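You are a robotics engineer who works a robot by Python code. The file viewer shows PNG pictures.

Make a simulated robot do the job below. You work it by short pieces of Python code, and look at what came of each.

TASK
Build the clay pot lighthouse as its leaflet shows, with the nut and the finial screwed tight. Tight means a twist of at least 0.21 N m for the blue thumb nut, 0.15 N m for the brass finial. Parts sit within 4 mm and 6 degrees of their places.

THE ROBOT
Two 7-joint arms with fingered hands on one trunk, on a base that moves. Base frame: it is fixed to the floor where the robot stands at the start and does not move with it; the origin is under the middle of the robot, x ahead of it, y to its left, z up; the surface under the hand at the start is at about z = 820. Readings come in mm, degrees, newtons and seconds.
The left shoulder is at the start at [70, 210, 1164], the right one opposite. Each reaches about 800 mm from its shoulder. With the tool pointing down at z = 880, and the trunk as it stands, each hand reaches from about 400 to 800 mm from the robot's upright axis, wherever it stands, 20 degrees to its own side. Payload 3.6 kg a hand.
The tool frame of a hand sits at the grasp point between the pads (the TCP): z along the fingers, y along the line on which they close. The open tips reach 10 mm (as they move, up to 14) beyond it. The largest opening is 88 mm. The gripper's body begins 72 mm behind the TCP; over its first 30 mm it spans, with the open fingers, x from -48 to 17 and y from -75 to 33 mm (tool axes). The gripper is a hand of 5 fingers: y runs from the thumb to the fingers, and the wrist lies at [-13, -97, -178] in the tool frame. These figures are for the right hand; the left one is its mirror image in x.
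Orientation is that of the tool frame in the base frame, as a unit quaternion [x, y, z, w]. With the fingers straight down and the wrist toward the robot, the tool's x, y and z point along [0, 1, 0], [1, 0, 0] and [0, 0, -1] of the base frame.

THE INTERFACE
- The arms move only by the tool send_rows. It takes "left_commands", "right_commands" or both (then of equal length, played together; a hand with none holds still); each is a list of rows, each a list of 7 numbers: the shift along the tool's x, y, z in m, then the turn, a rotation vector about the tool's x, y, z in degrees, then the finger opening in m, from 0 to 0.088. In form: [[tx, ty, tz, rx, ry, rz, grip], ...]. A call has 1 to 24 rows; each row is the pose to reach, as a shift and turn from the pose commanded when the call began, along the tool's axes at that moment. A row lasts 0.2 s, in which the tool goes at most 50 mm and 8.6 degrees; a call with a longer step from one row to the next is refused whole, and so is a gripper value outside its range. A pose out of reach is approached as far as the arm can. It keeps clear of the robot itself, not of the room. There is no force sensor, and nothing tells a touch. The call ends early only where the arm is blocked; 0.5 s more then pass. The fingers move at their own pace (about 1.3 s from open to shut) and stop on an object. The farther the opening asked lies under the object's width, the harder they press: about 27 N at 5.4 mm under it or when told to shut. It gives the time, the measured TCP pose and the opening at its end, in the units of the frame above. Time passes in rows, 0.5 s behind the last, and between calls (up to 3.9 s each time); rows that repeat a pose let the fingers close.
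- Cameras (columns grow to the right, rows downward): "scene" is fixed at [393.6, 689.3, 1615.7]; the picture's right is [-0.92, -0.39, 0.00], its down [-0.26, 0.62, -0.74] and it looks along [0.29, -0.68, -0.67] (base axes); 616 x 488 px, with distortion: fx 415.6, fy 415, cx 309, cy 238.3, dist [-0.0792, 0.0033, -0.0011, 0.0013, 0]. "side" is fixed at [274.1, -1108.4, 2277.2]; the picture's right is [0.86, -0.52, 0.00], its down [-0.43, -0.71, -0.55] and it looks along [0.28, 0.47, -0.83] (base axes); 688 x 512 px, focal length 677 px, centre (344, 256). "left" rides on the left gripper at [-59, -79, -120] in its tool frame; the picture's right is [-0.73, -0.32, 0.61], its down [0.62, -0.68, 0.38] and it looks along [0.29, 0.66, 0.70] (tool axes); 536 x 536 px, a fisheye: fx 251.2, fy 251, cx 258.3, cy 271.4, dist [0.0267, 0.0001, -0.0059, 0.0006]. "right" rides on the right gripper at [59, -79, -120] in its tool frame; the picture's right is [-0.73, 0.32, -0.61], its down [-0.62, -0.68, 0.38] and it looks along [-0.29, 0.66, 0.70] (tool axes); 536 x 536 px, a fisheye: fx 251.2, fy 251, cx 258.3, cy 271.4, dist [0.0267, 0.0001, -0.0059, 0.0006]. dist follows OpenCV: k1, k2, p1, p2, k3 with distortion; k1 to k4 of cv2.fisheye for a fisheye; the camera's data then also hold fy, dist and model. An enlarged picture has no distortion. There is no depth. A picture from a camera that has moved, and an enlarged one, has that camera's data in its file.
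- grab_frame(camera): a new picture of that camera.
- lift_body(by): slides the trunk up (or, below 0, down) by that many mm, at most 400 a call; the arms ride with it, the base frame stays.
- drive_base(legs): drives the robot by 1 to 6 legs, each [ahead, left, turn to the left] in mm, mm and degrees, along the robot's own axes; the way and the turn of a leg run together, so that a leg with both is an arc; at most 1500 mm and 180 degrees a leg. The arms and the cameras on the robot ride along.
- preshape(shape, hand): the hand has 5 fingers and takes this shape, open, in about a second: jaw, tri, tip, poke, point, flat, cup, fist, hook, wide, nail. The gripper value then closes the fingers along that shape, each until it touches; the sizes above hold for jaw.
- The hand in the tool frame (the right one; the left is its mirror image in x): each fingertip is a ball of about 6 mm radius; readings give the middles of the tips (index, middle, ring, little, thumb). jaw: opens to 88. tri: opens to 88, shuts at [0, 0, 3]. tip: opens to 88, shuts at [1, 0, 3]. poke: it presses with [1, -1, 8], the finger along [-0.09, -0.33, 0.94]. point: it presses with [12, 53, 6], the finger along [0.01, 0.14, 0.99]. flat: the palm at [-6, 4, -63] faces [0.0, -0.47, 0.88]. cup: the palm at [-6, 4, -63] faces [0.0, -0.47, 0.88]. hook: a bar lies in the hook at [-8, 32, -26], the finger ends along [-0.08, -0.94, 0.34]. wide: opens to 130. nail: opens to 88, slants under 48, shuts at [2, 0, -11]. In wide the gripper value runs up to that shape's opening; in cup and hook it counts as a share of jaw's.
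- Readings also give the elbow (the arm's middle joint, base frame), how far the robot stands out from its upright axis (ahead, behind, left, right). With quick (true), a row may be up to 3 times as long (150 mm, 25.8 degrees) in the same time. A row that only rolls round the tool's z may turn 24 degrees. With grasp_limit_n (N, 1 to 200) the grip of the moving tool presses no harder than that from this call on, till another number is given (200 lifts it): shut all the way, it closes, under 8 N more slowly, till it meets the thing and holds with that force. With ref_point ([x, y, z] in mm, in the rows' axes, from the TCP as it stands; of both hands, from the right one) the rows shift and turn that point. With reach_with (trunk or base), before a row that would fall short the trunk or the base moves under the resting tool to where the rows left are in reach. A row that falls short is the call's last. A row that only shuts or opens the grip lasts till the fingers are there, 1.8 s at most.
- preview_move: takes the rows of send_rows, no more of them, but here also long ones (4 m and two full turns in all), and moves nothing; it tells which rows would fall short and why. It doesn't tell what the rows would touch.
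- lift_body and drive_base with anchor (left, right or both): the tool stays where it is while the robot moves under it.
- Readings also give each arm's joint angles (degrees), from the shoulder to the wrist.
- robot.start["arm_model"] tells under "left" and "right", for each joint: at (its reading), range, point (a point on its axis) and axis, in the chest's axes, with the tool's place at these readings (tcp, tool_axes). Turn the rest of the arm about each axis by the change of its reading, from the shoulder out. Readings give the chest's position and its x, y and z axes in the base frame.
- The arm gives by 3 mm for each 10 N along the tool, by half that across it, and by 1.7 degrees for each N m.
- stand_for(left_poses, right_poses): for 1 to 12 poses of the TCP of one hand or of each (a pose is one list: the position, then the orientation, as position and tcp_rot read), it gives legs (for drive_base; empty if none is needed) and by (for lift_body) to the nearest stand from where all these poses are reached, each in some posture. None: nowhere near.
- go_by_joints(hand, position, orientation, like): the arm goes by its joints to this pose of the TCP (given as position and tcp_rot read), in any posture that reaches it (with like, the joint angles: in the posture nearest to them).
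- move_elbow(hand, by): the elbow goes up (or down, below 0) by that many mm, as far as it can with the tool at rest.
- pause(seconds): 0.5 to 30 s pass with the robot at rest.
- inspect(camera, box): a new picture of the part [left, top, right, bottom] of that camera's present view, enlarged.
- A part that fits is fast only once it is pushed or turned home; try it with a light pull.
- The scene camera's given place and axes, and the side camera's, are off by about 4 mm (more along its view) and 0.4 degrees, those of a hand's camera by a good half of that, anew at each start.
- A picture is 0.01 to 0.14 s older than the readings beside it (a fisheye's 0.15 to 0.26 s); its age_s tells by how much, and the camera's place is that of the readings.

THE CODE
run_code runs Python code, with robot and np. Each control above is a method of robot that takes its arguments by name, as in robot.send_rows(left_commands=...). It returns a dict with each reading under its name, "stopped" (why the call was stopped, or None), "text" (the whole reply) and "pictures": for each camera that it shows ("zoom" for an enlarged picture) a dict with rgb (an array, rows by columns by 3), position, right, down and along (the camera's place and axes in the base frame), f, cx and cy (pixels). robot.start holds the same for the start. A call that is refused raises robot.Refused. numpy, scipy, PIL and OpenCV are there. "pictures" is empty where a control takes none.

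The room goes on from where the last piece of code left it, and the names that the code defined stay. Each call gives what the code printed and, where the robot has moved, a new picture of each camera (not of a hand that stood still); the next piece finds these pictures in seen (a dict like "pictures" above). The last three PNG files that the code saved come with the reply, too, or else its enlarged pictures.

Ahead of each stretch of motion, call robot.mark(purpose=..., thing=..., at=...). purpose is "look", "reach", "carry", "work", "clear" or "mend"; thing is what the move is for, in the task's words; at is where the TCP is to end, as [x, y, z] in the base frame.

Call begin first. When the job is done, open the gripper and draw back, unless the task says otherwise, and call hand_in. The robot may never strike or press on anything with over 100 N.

Request:
begin()

```text
The code runs in /workdir/runs/start0.
time_s: 0.0
left_position: [513.2, 244.8, 1161.7]
left_tcp_rot: [0.707, 0.707, 0.0, -0.001]
left_opening: 87.8
left_shape: jaw
left_fingertips: [[-5.3, 48.9, 3.0], [9.7, 49.9, 3.0], [22.8, 50.1, -0.5], [35.7, 48.1, -16.2], [-0.5, -50.1, 0.8]]
left_joint angles: [122.6, 60.1, -96.7, 110.5, 84.2, -80.9, 51.0]
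left_elbow: [221.4, 464.3, 1257.0]
right_position: [525.3, -216.9, 1160.1]
right_tcp_rot: [0.707, 0.707, -0.001, -0.001]
right_opening: 87.5
right_shape: jaw
right_fingertips: [[4.7, 49.1, 1.7], [-8.7, 49.8, 2.3], [-22.7, 50.3, -0.8], [-35.6, 47.8, -15.7], [-0.5, -49.8, 1.5]]
right_joint angles: [120.7, 55.0, -95.6, 108.5, 83.0, -80.9, 54.2]
right_elbow: [243.5, -442.8, 1266.0]
trunk travel left (down, up): [-700.0, 240.0]
robot x, y, heading: [-0.2, 0.8, -0.3]
stands out: [590.0, 267.0, 530.0, 512.0]
chest position: [3.0, 0.1, 1164.0]
chest axes: [[1.0, 0.0, -0.0026], [0.0, 1.0, -0.0001], [0.0026, 0.0001, 1.0]]
at 0 s; pictures: scene, right, left, side
```

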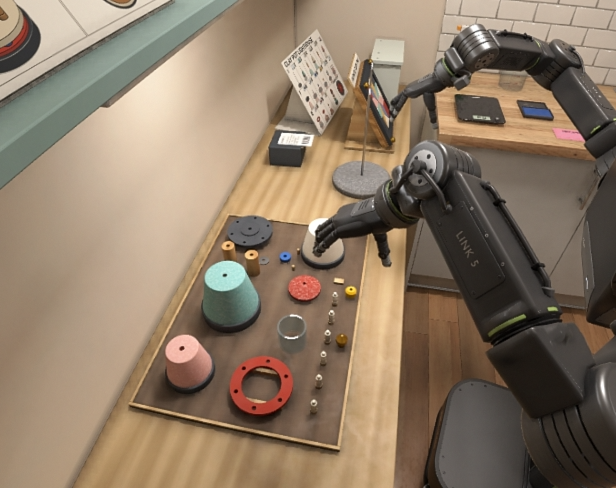

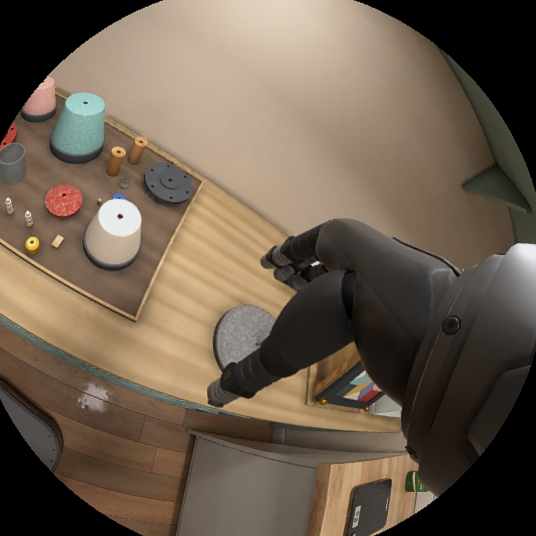

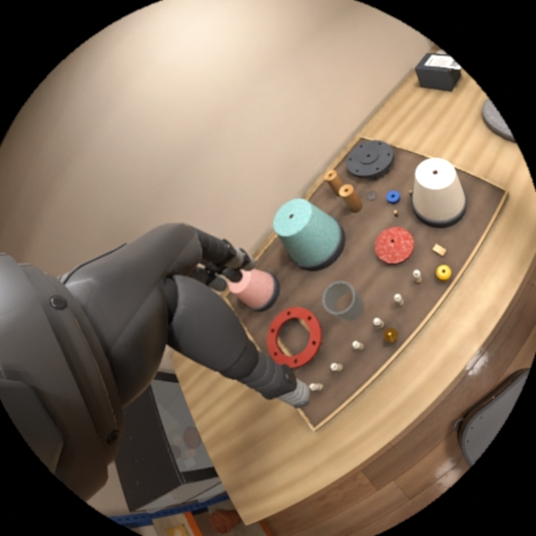

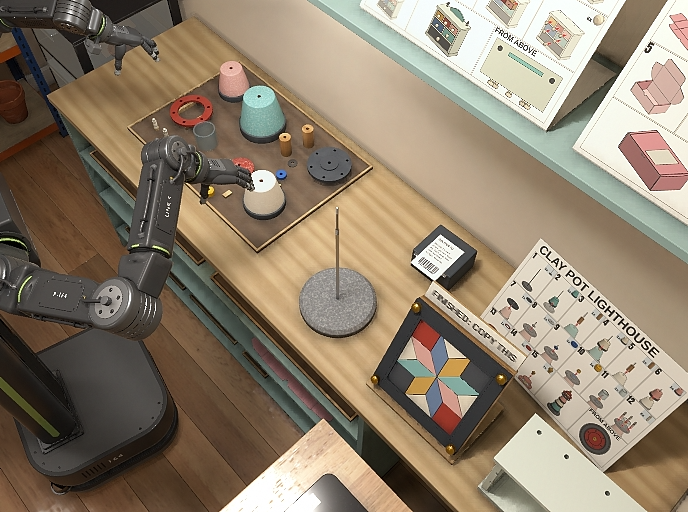

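```python
print(robot.start.keys())
print(robot.start['arm_model'])
r=robot.inspect(camera='side', box=[470,230,688,480])
print(r['text'])
r=robot.inspect(camera='scene', box=[270,20,360,140])
print(r['text'])
```

```text
dict_keys(['stopped', 'text', 'time_s', 'left_position', 'left_tcp_rot', 'left_opening', 'left_shape', 'left_fingertips', 'left_joint angles', 'left_elbow', 'right_position', 'right_tcp_rot', 'right_opening', 'right_shape', 'right_fingertips', 'right_joint angles', 'right_elbow', 'trunk travel left (down, up)', 'robot x, y, heading', 'stands out', 'chest position', 'chest axes', 'pictures', 'arm_model'])
{'left': {'at': [122.64, 60.15, -96.67, 110.55, 84.17, -80.95, 51.0], 'range': [[-66.0, 170.0], [-23.0, 147.0], [-147.0, 147.0], [2.0, 144.0], [-164.0, 164.0], [-81.0, 81.0], [-172.0, 172.0]], 'point': [[67.0, 142.2, 0.3], [67.0, 210.2, 0.3], [105.5, 290.0, 25.2], [218.2, 461.8, 93.8], [292.7, 408.9, 128.3], [409.6, 257.0, 177.9], [442.8, 257.0, 134.1]], 'axis': [[0.0, -1.0, -0.0001], [-0.5415, -0.0001, 0.8407], [-0.4185, -0.8673, -0.2696], [0.4532, 0.0579, -0.8895], [-0.5902, 0.7673, -0.2507], [-0.6186, -0.6294, -0.4703], [-0.6051, -0.0002, 0.7962]], 'slides': [False, False, False, False, False, False, False], 'tcp': [507.2, 244.4, 0.5], 'tool_axes': [[-0.0002, 1.0, 0.0001], [1.0, 0.0002, 0.0041], [0.0041, 0.0001, -1.0]]}, 'right': {'at': [120.66, 55.04, -95.58, 108.5, 82.98, -80.94, 54.24], 'range': [[-66.0, 170.0], [-23.0, 147.0], [-147.0, 147.0], [2.0, 144.0], [-164.0, 164.0], [-81.0, 81.0], [-172.0, 172.0]], 'point': [[67.0, -142.5, 0.3], [67.0, -210.4, 0.3], [112.3, -285.8, 27.3], [239.8, -445.2, 100.0], [312.1, -387.9, 132.1], [422.0, -229.3, 176.4], [455.3, -229.4, 132.6]], 'axis': [[0.0, -1.0, -0.0001], [0.5122, 0.0001, -0.8589], [0.4921, -0.8196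, 0.2934], [-0.4413, 0.0557, 0.8956], [0.5554, 0.8009, 0.2239], [0.6456, -0.5849, 0.491], [0.6051, -0.0004, -0.7962]], 'slides': [False, False, False, False, False, False, False], 'tcp': [519.7, -216.8, -1.0], 'tool_axes': [[0.0008, 1.0, 0.0001], [1.0, -0.0008, 0.0041], [0.0041, 0.0001, -1.0]]}}
2.05 times; it has an f, cx and cy of its own
3.91 times; it has an f, cx and cy of its own
at 0 s; pictures: 002_zoom.png, 003_zoom.png
```

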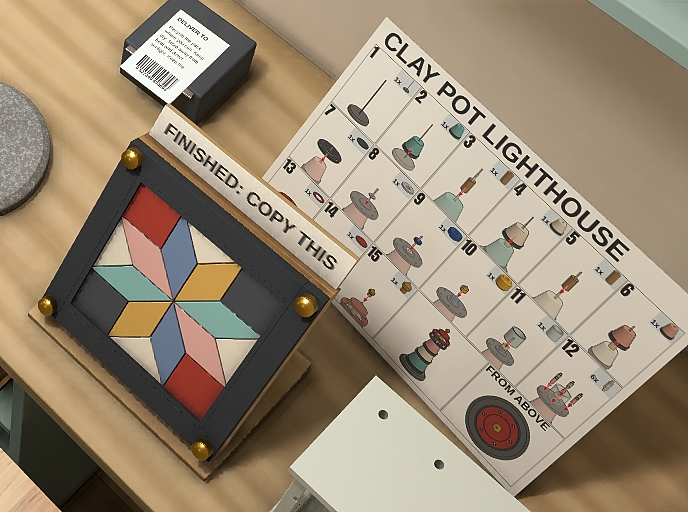

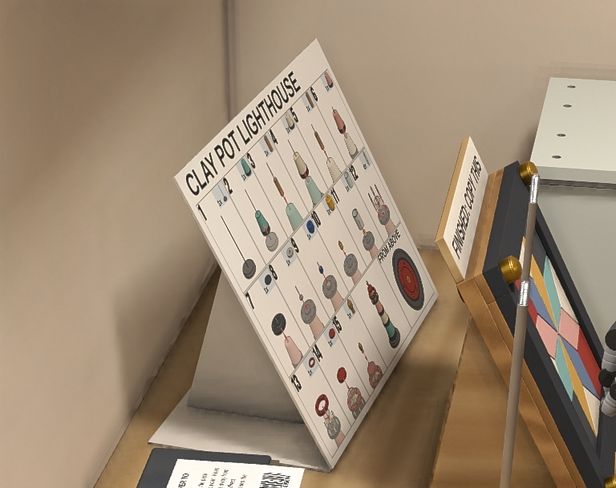

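```python
import cv2, json
from PIL import Image
from scipy.spatial.transform import Rotation as Rot
from scipy.optimize import least_squares
S0=robot.start['pictures']
for k,v in S0.items():
    print(k,{a:(b if a!='rgb' else b.shape) for a,b in v.items()})
def zoom(cam,box):
    r=robot.inspect(camera=cam,box=[int(b) for b in box]); return r['pictures']['zoom']
def save(name,img): Image.fromarray(np.ascontiguousarray(img)).save(name)
def axes(p): return np.array([p['right'],p['down'],p['along']],float)
def proj(p,X):
    X=np.atleast_2d(np.array(X,float)); c=(X-np.array(p['position']))@axes(p).T
    fx=p['f']; fy=p.get('fy',fx); d=p.get('dist'); m=p.get('model')
    x=c[:,0]/c[:,2]; y=c[:,1]/c[:,2]
    if d is not None and len(d)==4:
        r=np.hypot(c[:,0],c[:,1]); th=np.arctan2(r,c[:,2]); td=th*(1+d[0]*th**2+d[1]*th**4+d[2]*th**6+d[3]*th**8)
        x=c[:,0]/np.maximum(r,1e-9)*td; y=c[:,1]/np.maximum(r,1e-9)*td
    elif d is not None and len(d)==5:
        r2=x*x+y*y; k=1+d[0]*r2+d[1]*r2**2+d[4]*r2**3
        x,y=x*k+2*d[2]*x*y+d[3]*(r2+2*x*x), y*k+d[2]*(r2+2*y*y)+2*d[3]*x*y
    return np.stack([fx*x+p['cx'],fy*y+p['cy']],1)
def ray(p,uv):
    fx=p['f']; fy=p.get('fy',fx); d=p.get('dist')
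    K=np.array([[fx,0,p['cx']],[0,fy,p['cy']],[0,0,1.]])
    x=(uv[0]-p['cx'])/fx; y=(uv[1]-p['cy'])/fy
    if d is not None and len(d)==4:
        td=np.hypot(x,y); th=td
        for i in range(20): th=td/(1+d[0]*th**2+d[1]*th**4+d[2]*th**6+d[3]*th**8)
        v=np.array([x/max(td,1e-9)*np.sin(th),y/max(td,1e-9)*np.sin(th),np.cos(th)])
    elif d is not None and len(d)==5:
        q=cv2.undistortPoints(np.array([[uv]],float),K,np.array(d,float))[0,0]; v=np.array([q[0],q[1],1.])
    else: v=np.array([x,y,1.])
    v=v@axes(p); return np.array(p['position'],float), v/np.linalg.norm(v)
def onz(p,uv,z):
    o,v=ray(p,uv); return o+v*(z-o[2])/v[2]
def tri(obs):
    A=np.zeros((3,3)); b=np.zeros(3); R=[ray(p,uv) for p,uv in obs]
    for o,v in R:
        M=np.eye(3)-np.outer(v,v); A+=M; b+=M@o
    X=np.linalg.solve(A,b)
    return X,[round(float(np.linalg.norm(np.cross(X-o,v))),2) for o,v in R]
z1=zoom('side',[470,230,688,480]); z2=zoom('scene',[270,20,360,140])
print({a:(b if a!='rgb' else b.shape) for a,b in z1.items()})
TL=tri([(z1,(388,17)),(z2,(175,176))]); TR=tri([(z1,(716,321)),(z2,(318,39))]); BR=tri([(z1,(516,497)),(z2,(437,301))])
print(TL,TR,BR)
```

```text
scene {'position': array([ 393.6,  689.3, 1615.7]), 'right': array([-0.9197, -0.3927,  0.    ]), 'down': array([-0.2648,  0.6202, -0.7383]), 'along': array([ 0.2899, -0.679 , -0.6744]), 'f': 415.6, 'cx': 309.0, 'cy': 238.3, 'fy': 415.0, 'dist': array([-0.0792,  0.0033, -0.0011,  0.0013,  0.    ]), 'model': 'radial', 'age_s': 0.09, 'rgb': (488, 616, 3)}
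right {'position': array([ 444.7, -158.2, 1282.1]), 'right': array([ 0.3238, -0.7256,  0.6072]), 'down': array([-0.6811, -0.6242, -0.3825]), 'along': array([ 0.6566, -0.2897, -0.6963]), 'f': 251.2, 'cx': 258.3, 'cy': 271.4, 'fy': 251.0, 'dist': array([ 0.0267,  0.0001, -0.0059,  0.0006]), 'model': 'fisheye', 'age_s': 0.247, 'rgb': (536, 536, 3)}
left {'position': array([ 434.3,  185.1, 1282.5]), 'right': array([-0.3236, -0.7264, -0.6062]), 'down': array([-0.6817,  0.6233, -0.383 ]), 'along': array([ 0.6562,  0.2894, -0.697 ]), 'f': 251.2, 'cx': 258.3, 'cy': 271.4, 'fy': 251.0, 'dist': array([ 0.0267,  0.0001, -0.0059,  0.0006]), 'model': 'fisheye', 'age_s': 0.182, 'rgb': (536, 536, 3)}
side {'position': array([  274.1, -1108.4,  2277.2]), 'right': array([ 0.8562, -0.5167,  0.    ]), 'down': array([-0.4311, -0.7143, -0.5513]), 'along': array([ 0.2848,  0.472 , -0.8343]), 'f': 676.6, 'cx': 344.0, 'cy': 256.0, 'age_s': 0.078, 'rgb': (512, 688, 3)}
{'position': array([  274.1, -1108.4,  2277.2]), 'right': array([ 0.8562, -0.5167,  0.    ]), 'down': array([-0.4311, -0.7143, -0.5513]), 'along': array([ 0.2848,  0.472 , -0.8343]), 'f': 1385.6, 'cx': -16.5, 'cy': 53.2, 'age_s': 0.078, 'rgb': (512, 688, 3)}
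(array([1056.57790007, -621.92388856, 1105.05040842]), [1.59, 1.59]) (array([ 1088.51695795, -1032.53276711,  1109.46155771]), [2.13, 2.13]) (array([  945.8241251 , -1045.38551078,   847.51345804]), [1.05, 1.05])
at 0 s; pictures: 004_zoom.png, 005_zoom.png
```

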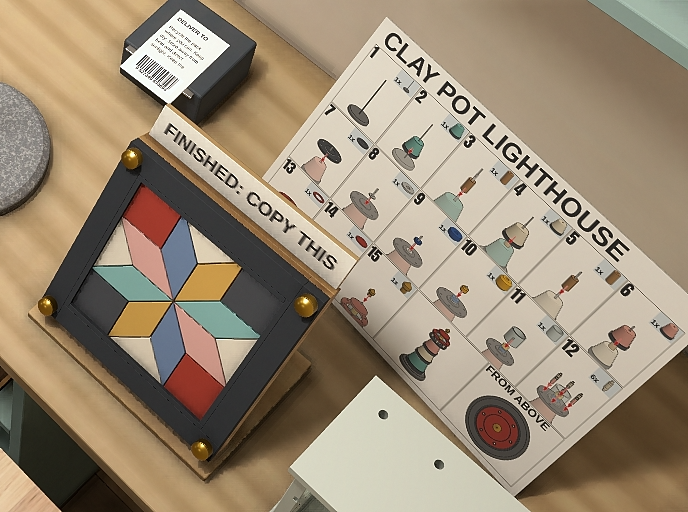

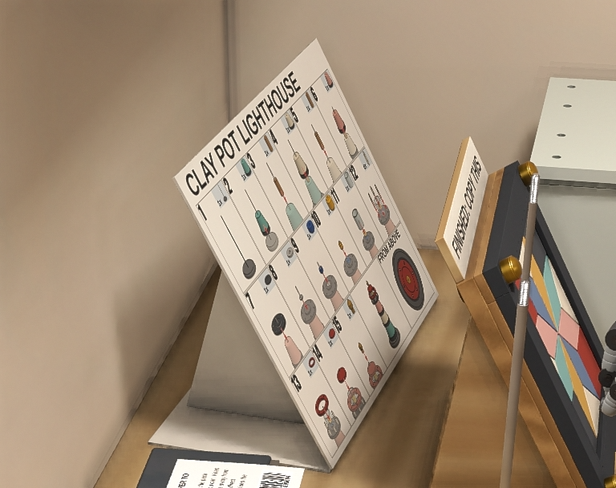

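```python
tl,tr,br=TL[0],TR[0],BR[0]
def rectify(cam,o,ex,ey,W,H,sc,tw,th):
    u,v=np.meshgrid(np.arange(int(W*sc))/sc,np.arange(int(H*sc))/sc)
    X=o+u.reshape(-1,1)*ex+v.reshape(-1,1)*ey
    px=proj(S0[cam],X); lo=px.min(0)-2; hi=px.max(0)+2
    Hh,Ww=S0[cam]['rgb'].shape[:2]
    out=np.zeros(u.shape+(3,),np.uint8)
    for x in np.arange(lo[0],hi[0],tw*0.85):
        for y in np.arange(lo[1],hi[1],th*0.85):
            x0=min(max(x,0),Ww-tw); y0=min(max(y,0),Hh-th)
            z=zoom(cam,[x0,y0,x0+tw,y0+th]); q=proj(z,X).astype(np.float32)
            mx=q[:,0].reshape(u.shape); my=q[:,1].reshape(u.shape); h,w=z['rgb'].shape[:2]
            ok=(mx>1)&(mx<w-2)&(my>1)&(my<h-2)
            im=cv2.remap(z['rgb'],mx,my,cv2.INTER_CUBIC); out[ok]=im[ok]
    return out
W=np.linalg.norm(tr-tl); H=np.linalg.norm(br-tr); ex=(tr-tl)/W; ey=(br-tr)/H
print(W,H)
L1=rectify('side',tl,ex,ey,W,H,4,114,85); L2=rectify('scene',tl,ex,ey,W,H,4,102,81)
save('leaf_side.png',L1); save('leaf_scene.png',L2)
```

```text
411.87281142933335 298.56865958707107
at 0 s; pictures: leaf_side.png, leaf_scene.png
```

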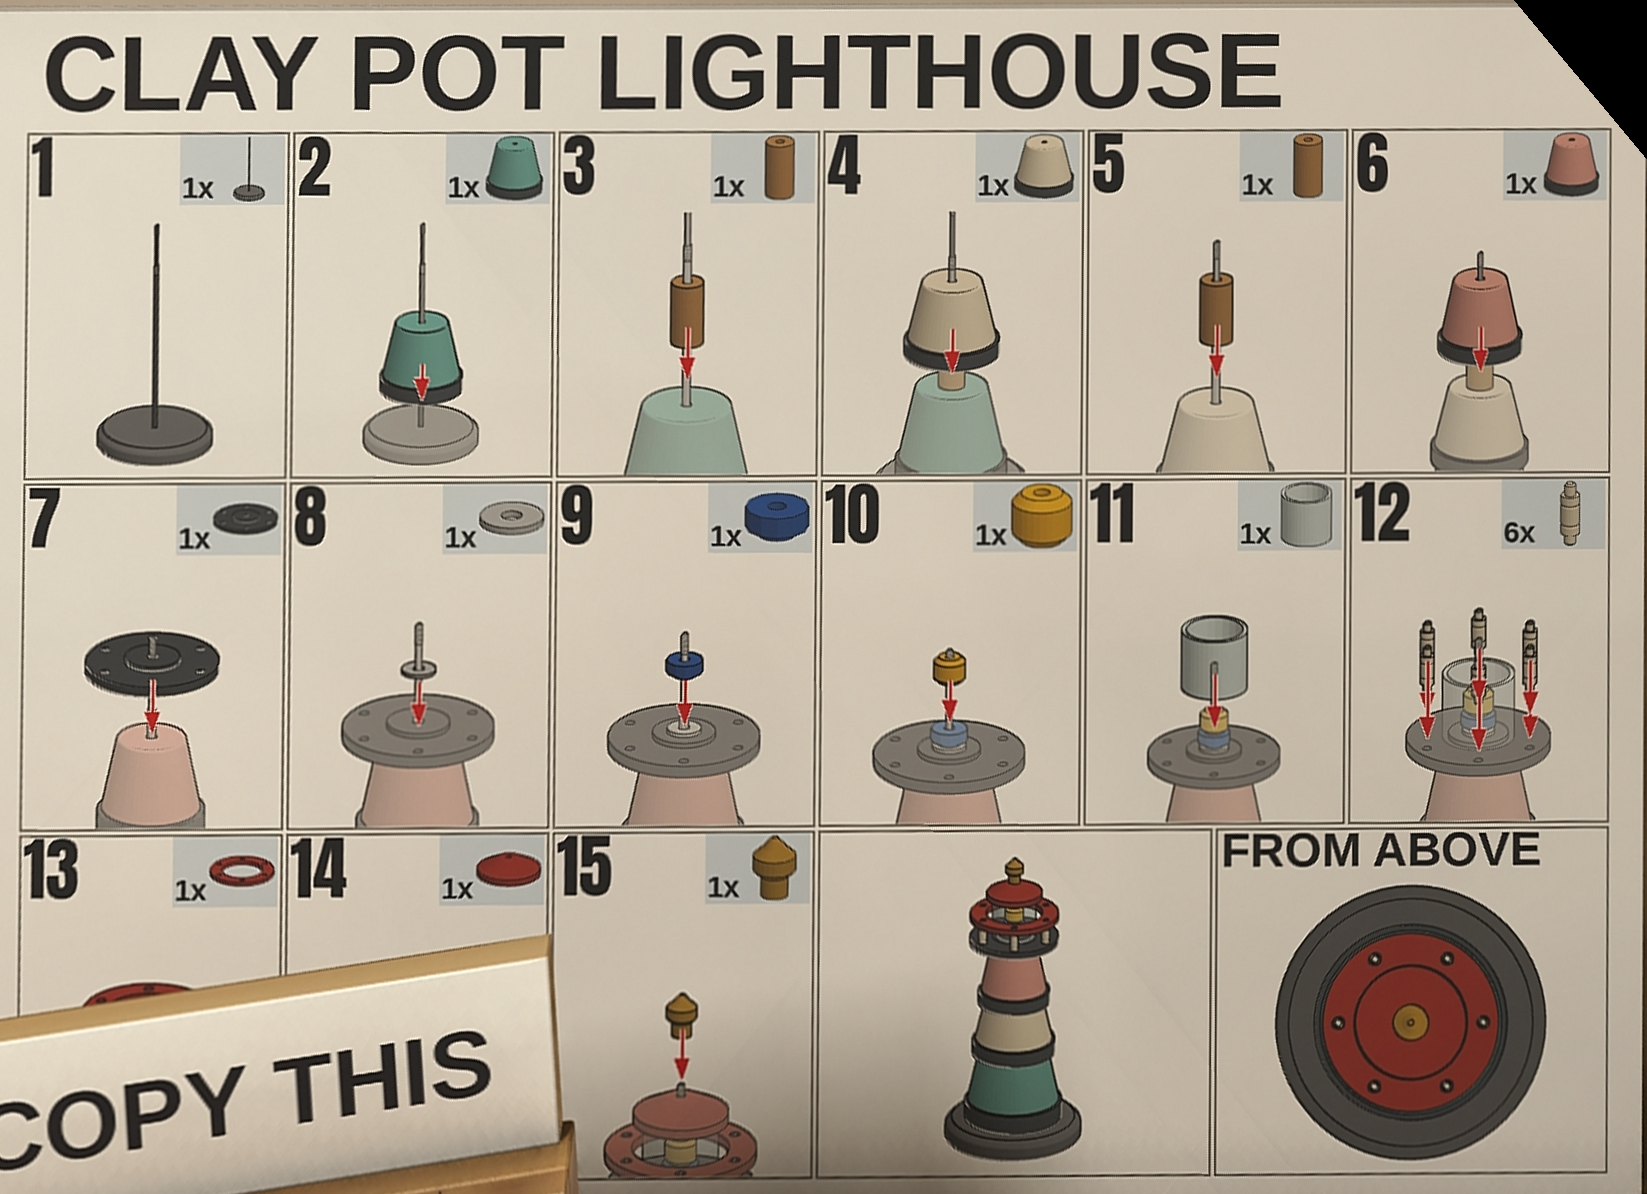

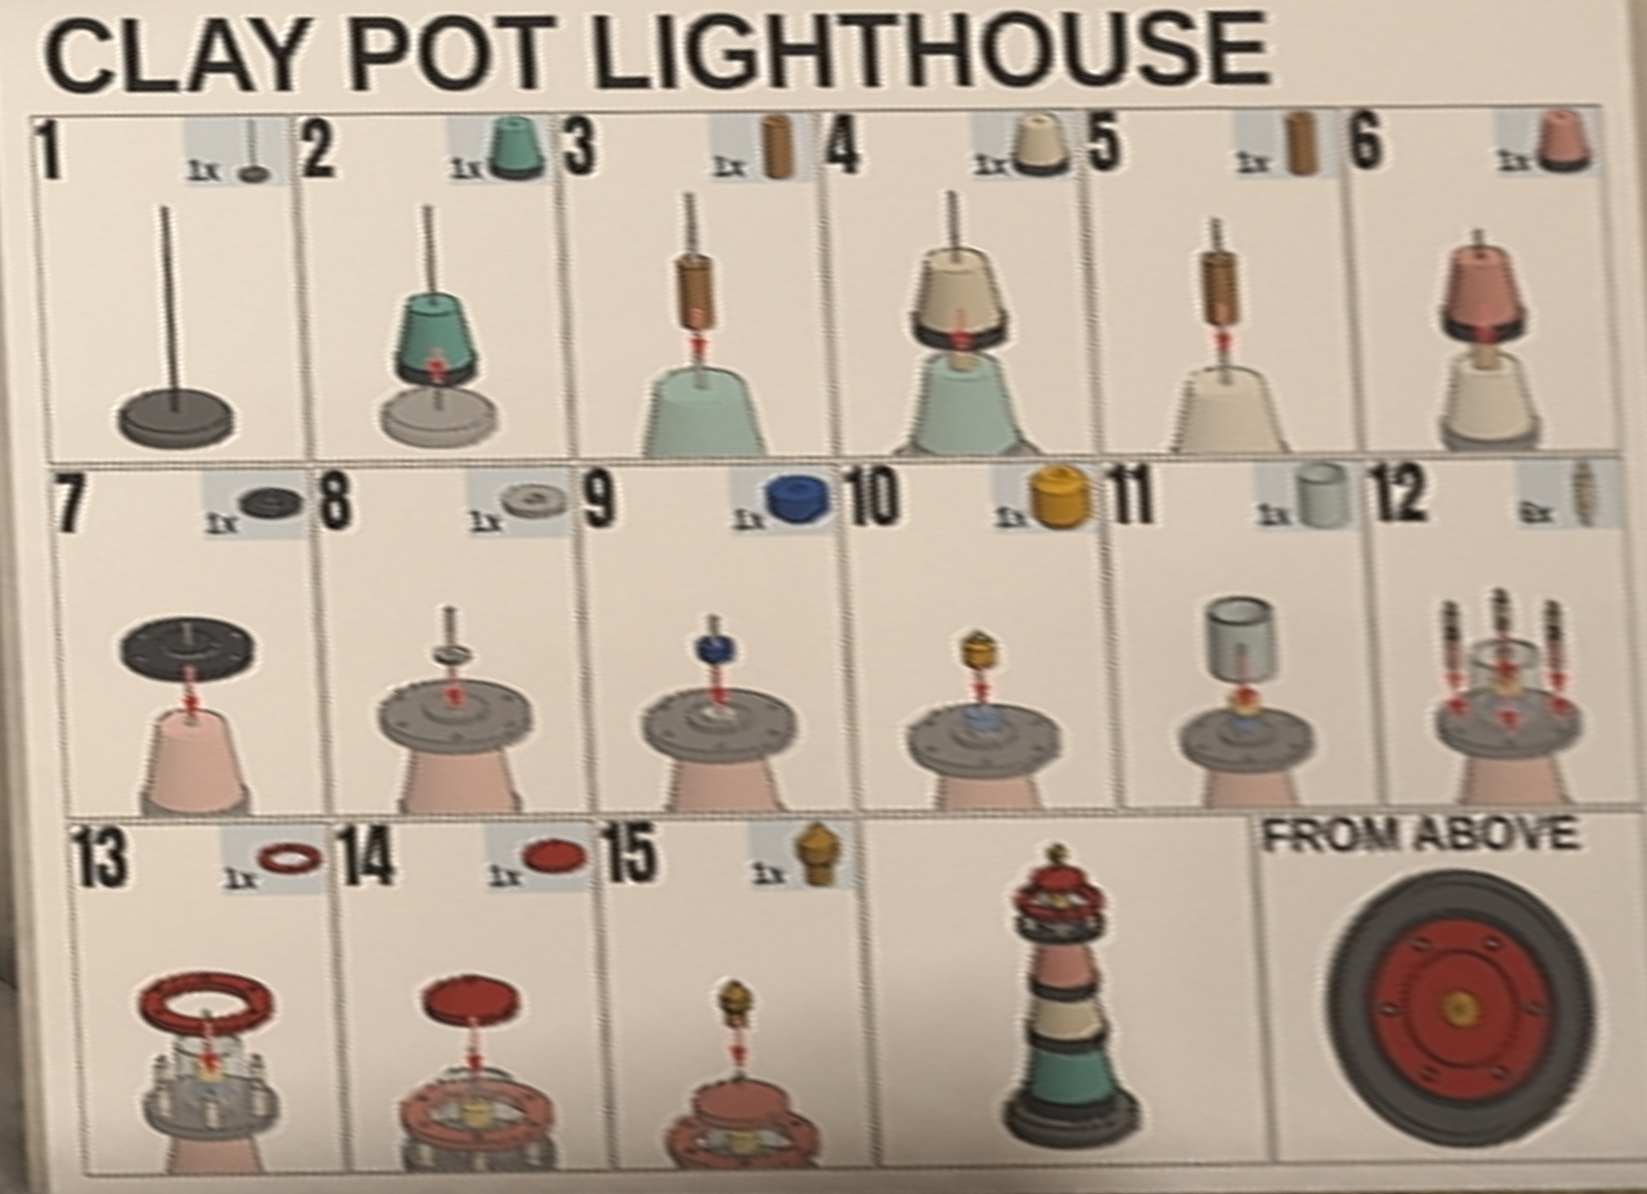

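```python
def big(cam,box,sc=6):
    # mosaic of 6x tiles as one pinhole picture
    base=seen[cam] if (cam in ('left','right') and 'seen' in globals() and cam in seen) else S0[cam]
    z=zoom(cam,box); 
    h,w=z['rgb'].shape[:2]; k=sc*base['f']/z['f']
    if k<1.1: return z
    P={a:z[a] for a in ('position','right','down','along')}; P['f']=z['f']*k; P['cx']=(z['cx']+.5)*k-.5; P['cy']=(z['cy']+.5)*k-.5
    Wn,Hn=int(w*k),int(h*k); u,v=np.meshgrid(np.arange(Wn),np.arange(Hn))
    X=np.array(P['position'])+1000*np.stack([(u.ravel()-P['cx'])/P['f'],(v.ravel()-P['cy'])/P['f'],np.ones(u.size)],1)@axes(P)
    Hh,Ww=base['rgb'].shape[:2]; tw,th=Ww/sc,Hh/sc
    out=cv2.resize(z['rgb'],(Wn,Hn))
    nx=int(np.ceil((box[2]-box[0]-tw)/(tw*.85)))+1; ny=int(np.ceil((box[3]-box[1]-th)/(th*.85)))+1
    for x0 in np.linspace(box[0],max(box[0],box[2]-tw),max(nx,1)):
        for y0 in np.linspace(box[1],max(box[1],box[3]-th),max(ny,1)):
            t=zoom(cam,[x0,y0,min(x0+tw,Ww),min(y0+th,Hh)]); q=proj(t,X).astype(np.float32)
            mx=q[:,0].reshape(u.shape); my=q[:,1].reshape(u.shape); hh,ww=t['rgb'].shape[:2]
            ok=(mx>1)&(mx<ww-2)&(my>1)&(my<hh-2)
            im=cv2.remap(t['rgb'],mx,my,cv2.INTER_CUBIC); out[ok]=im[ok]
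    P['rgb']=out; return P
A=big('scene',[150,205,380,430]); B=big('side',[130,50,385,250])
save('A.png',A['rgb']); save('B.png',B['rgb']); print(A['rgb'].shape,B['rgb'].shape)
```

```text
(1394, 1759, 3) (1200, 1612, 3)
at 0 s; pictures: A.png, B.png
```

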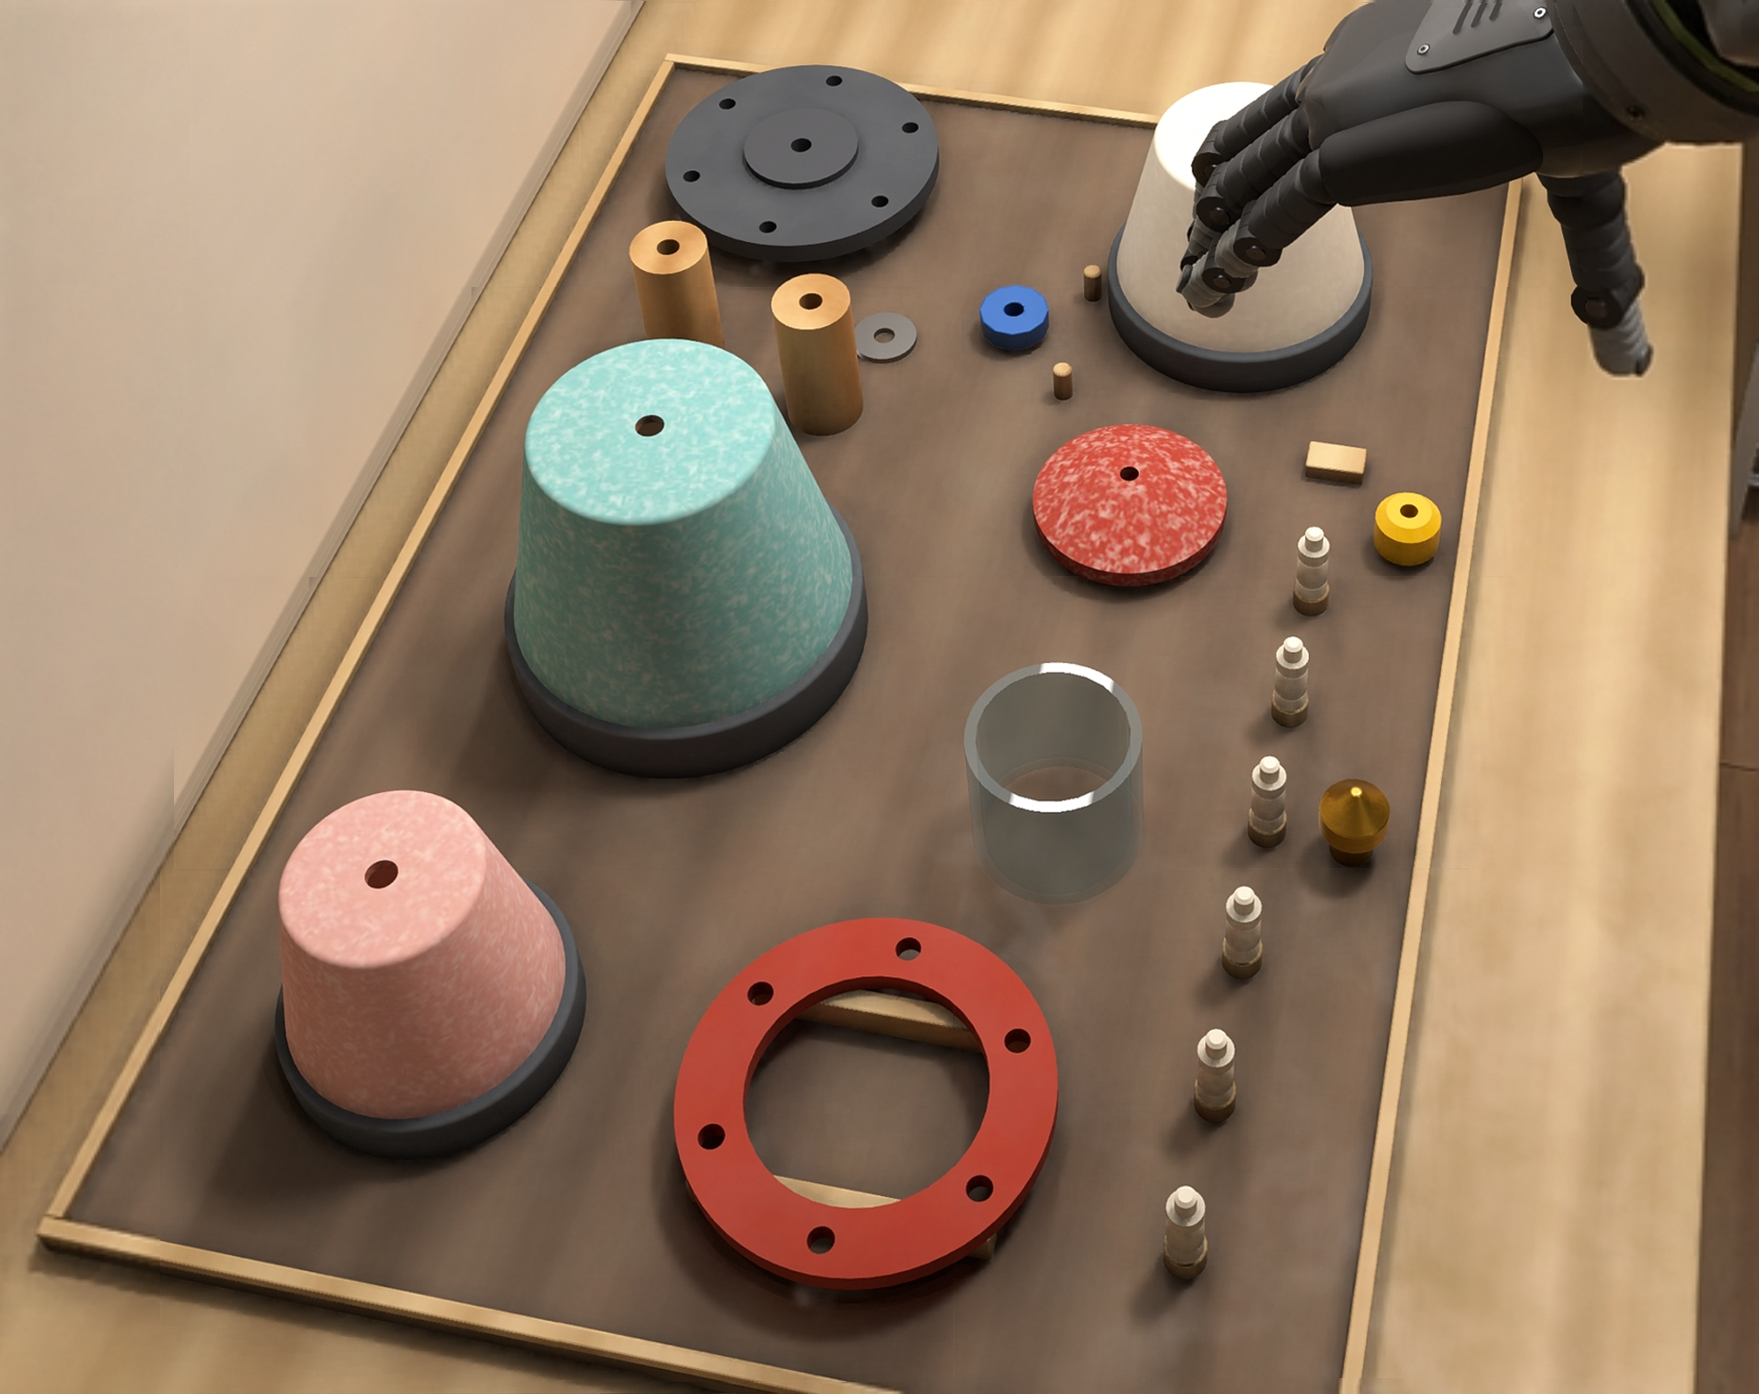

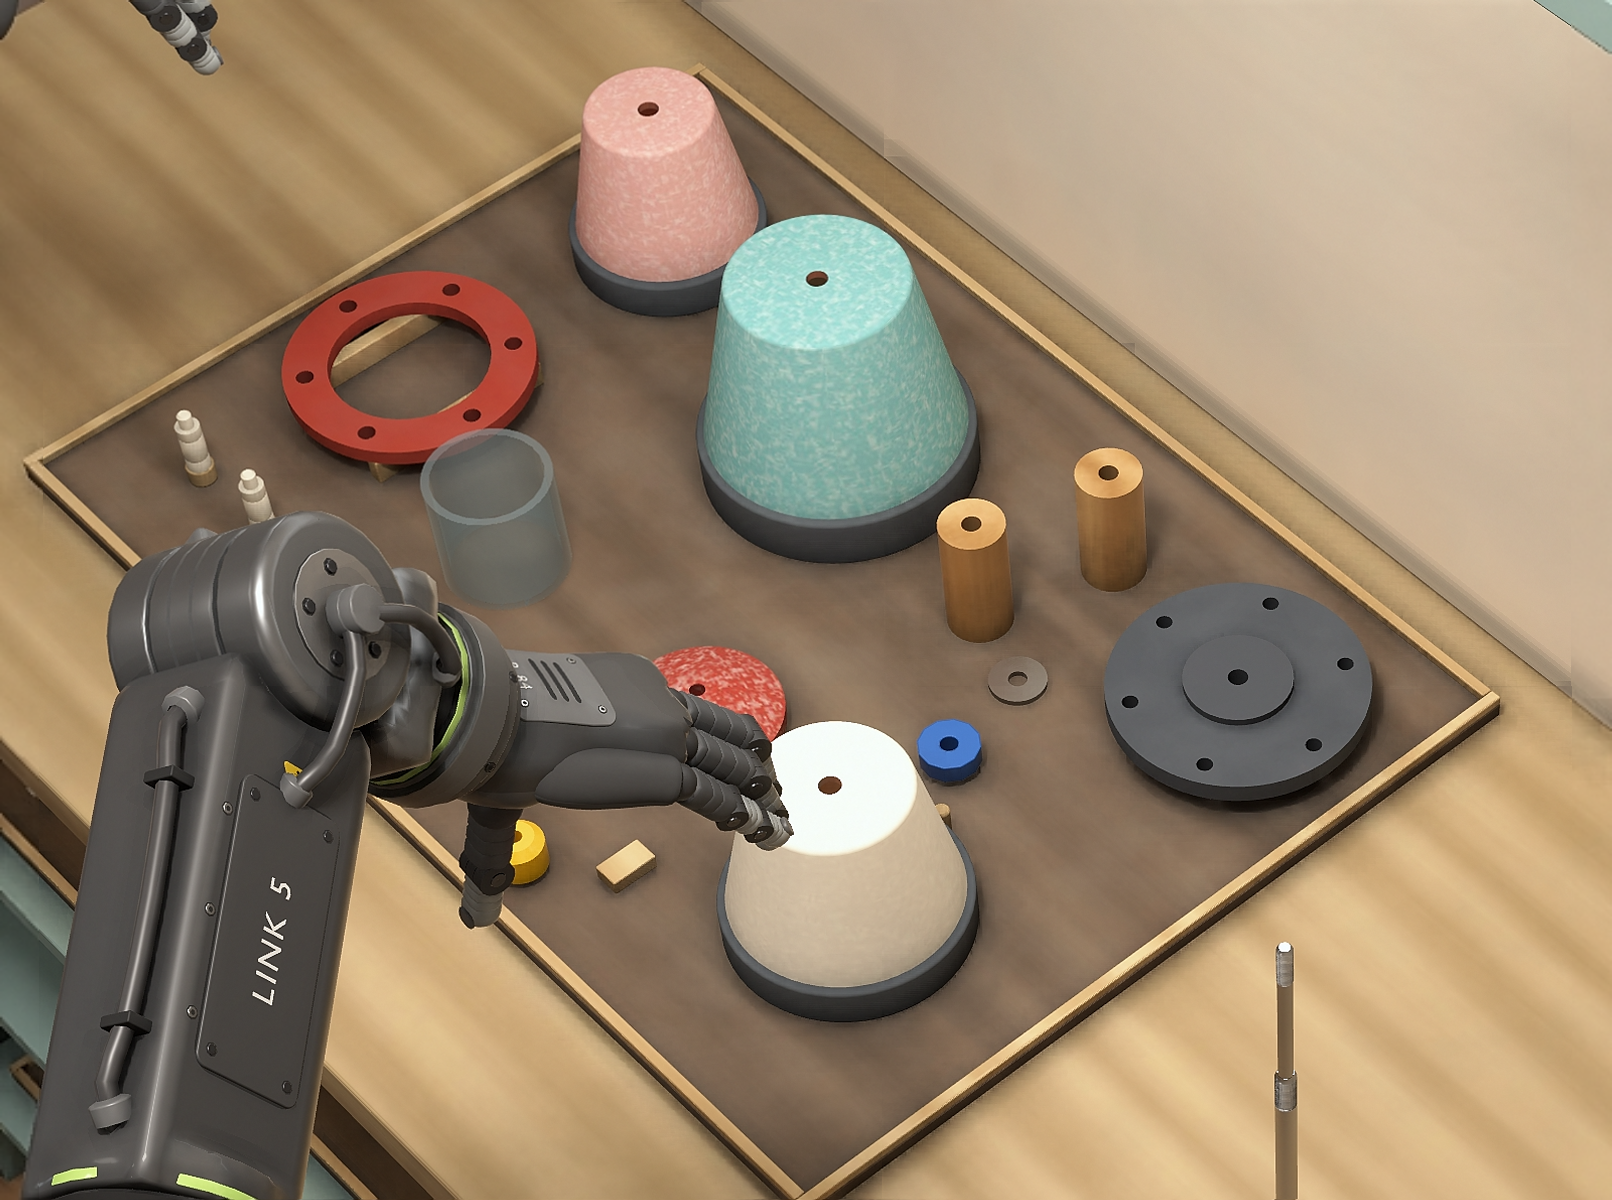

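```python
C=big('right',[0,70,210,290]); D=big('left',[220,130,480,410])
save('C.png',C['rgb']); save('D.png',D['rgb']); print(C['rgb'].shape,D['rgb'].shape)
for P in (C,D): print({a:(b if a!='rgb' else b.shape) for a,b in P.items()})
```

```text
(3404, 3404, 3) (2630, 2630, 3)
{'position': array([ 444.7, -158.2, 1282.1]), 'right': array([ 0.3238, -0.7256,  0.6072]), 'down': array([-0.6811, -0.6242, -0.3825]), 'along': array([ 0.6566, -0.2897, -0.6963]), 'f': 1507.1999999999998, 'cx': 3233.6603034134005, 'cy': 3233.6603034134005, 'rgb': (3404, 3404, 3)}
{'position': array([ 434.3,  185.1, 1282.5]), 'right': array([-0.3236, -0.7264, -0.6062]), 'down': array([-0.6817,  0.6233, -0.383 ]), 'along': array([ 0.6562,  0.2894, -0.697 ]), 'f': 1507.1999999999998, 'cx': 400.47114946271563, 'cy': 1334.4345490068379, 'rgb': (2630, 2630, 3)}
at 0 s; pictures: none, as the robot has not moved
```

```python
E=big('scene',[325,50,405,205]); F=big('side',[290,195,390,345])
save('E.png',E['rgb']); save('F.png',F['rgb']); print(E['rgb'].shape,F['rgb'].shape)
```

```text
(953, 1203, 3) (900, 1209, 3)
at 0 s; pictures: E.png, F.png
```

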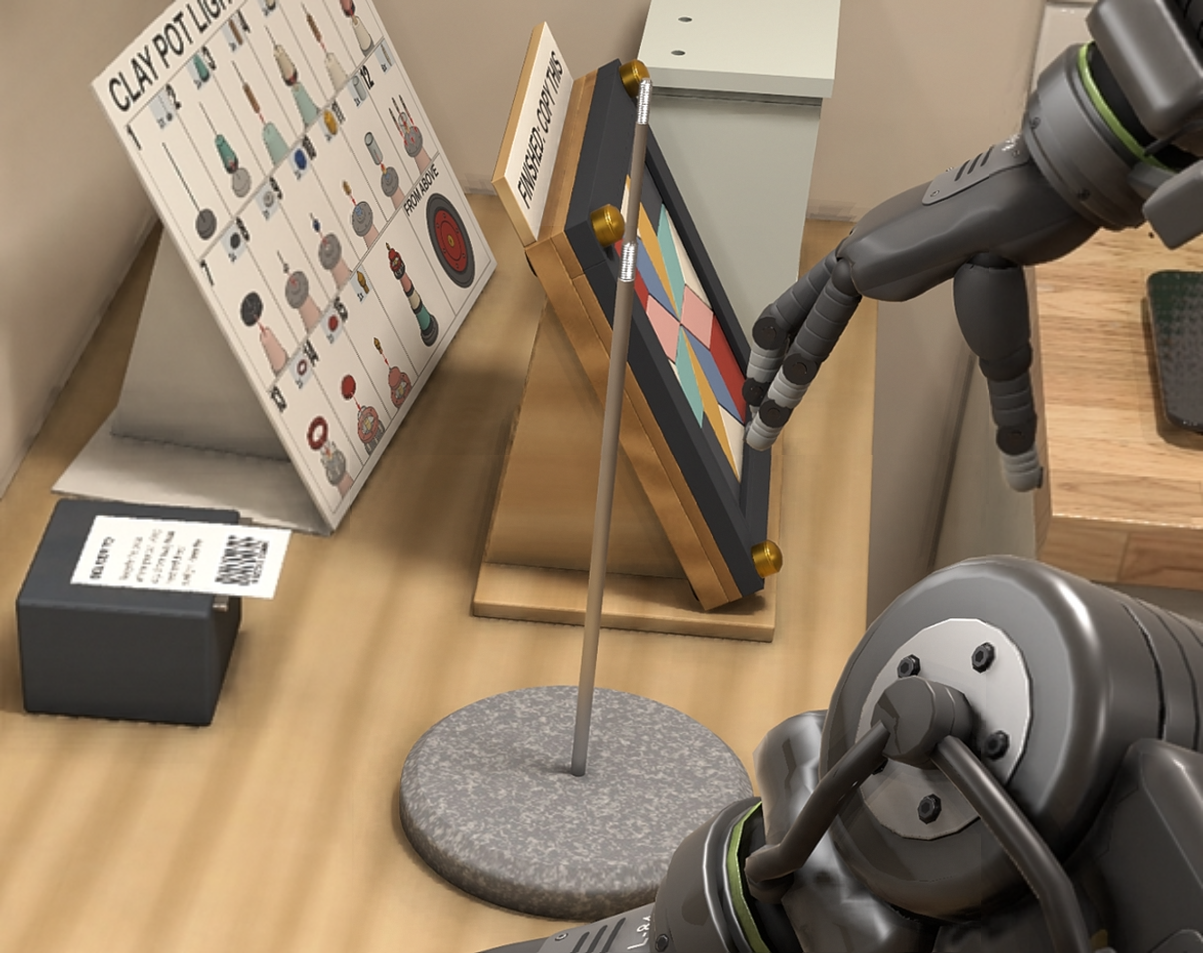

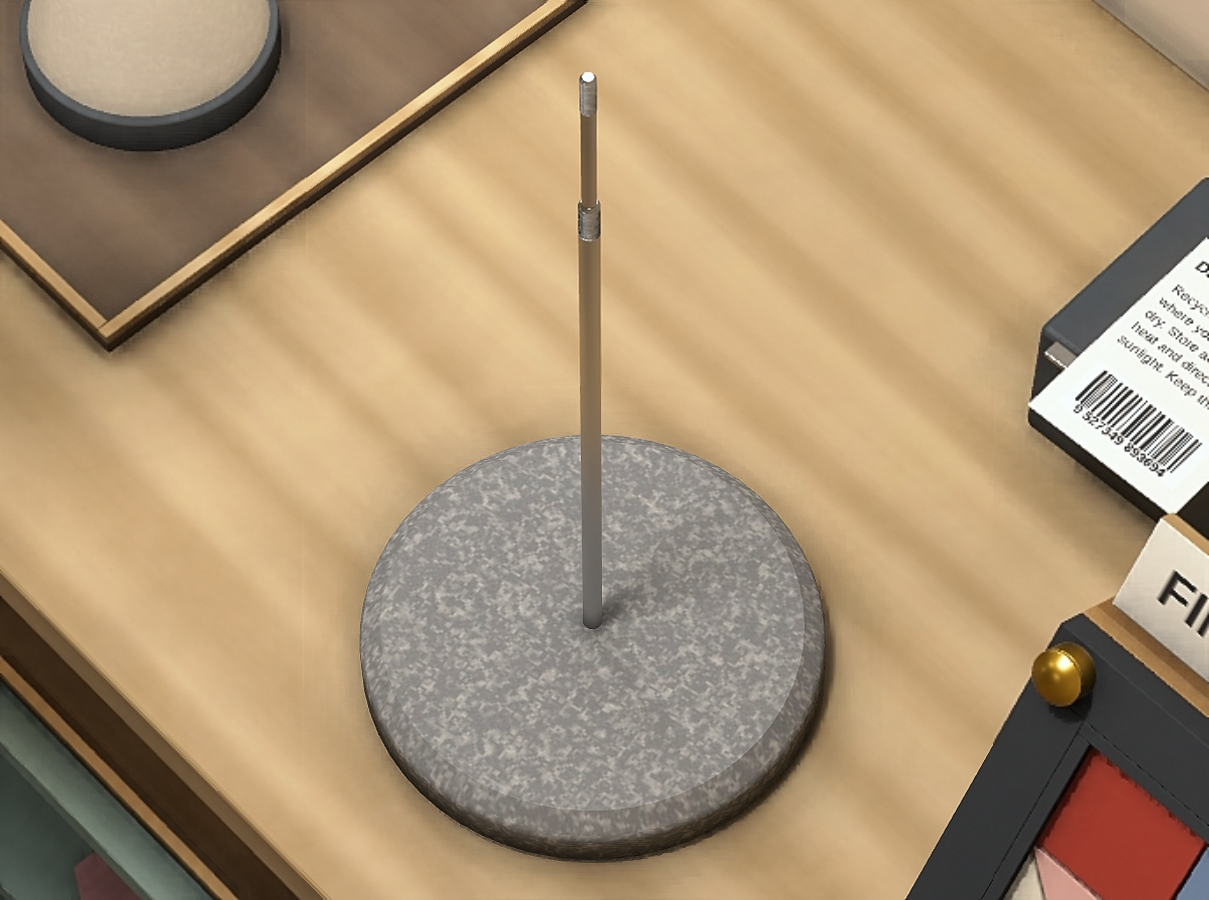

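```python
def sub(P,box=None,k=1.0):
    h,w=P['rgb'].shape[:2]
    if box is None: box=[0,0,w,h]
    x0,y0,x1,y1=[int(b) for b in box]; x0=max(x0,0); y0=max(y0,0); x1=min(x1,w); y1=min(y1,h)
    Q={a:P[a] for a in P if a!='rgb'}
    im=P['rgb'][y0:y1,x0:x1]
    Q['rgb']=cv2.resize(im,None,fx=k,fy=k,interpolation=cv2.INTER_AREA if k<1 else cv2.INTER_CUBIC)
    Q['f']=P['f']*k; Q['cx']=(P['cx']-x0+.5)*k-.5; Q['cy']=(P['cy']-y0+.5)*k-.5
    if 'fy' in P: Q['fy']=P['fy']*k
    return Q
C2=sub(C,None,0.5); D2=sub(D,None,0.6)
save('C.png',C2['rgb']); save('D.png',D2['rgb'])
```

```text
at 0 s; pictures: C.png, D.png
```

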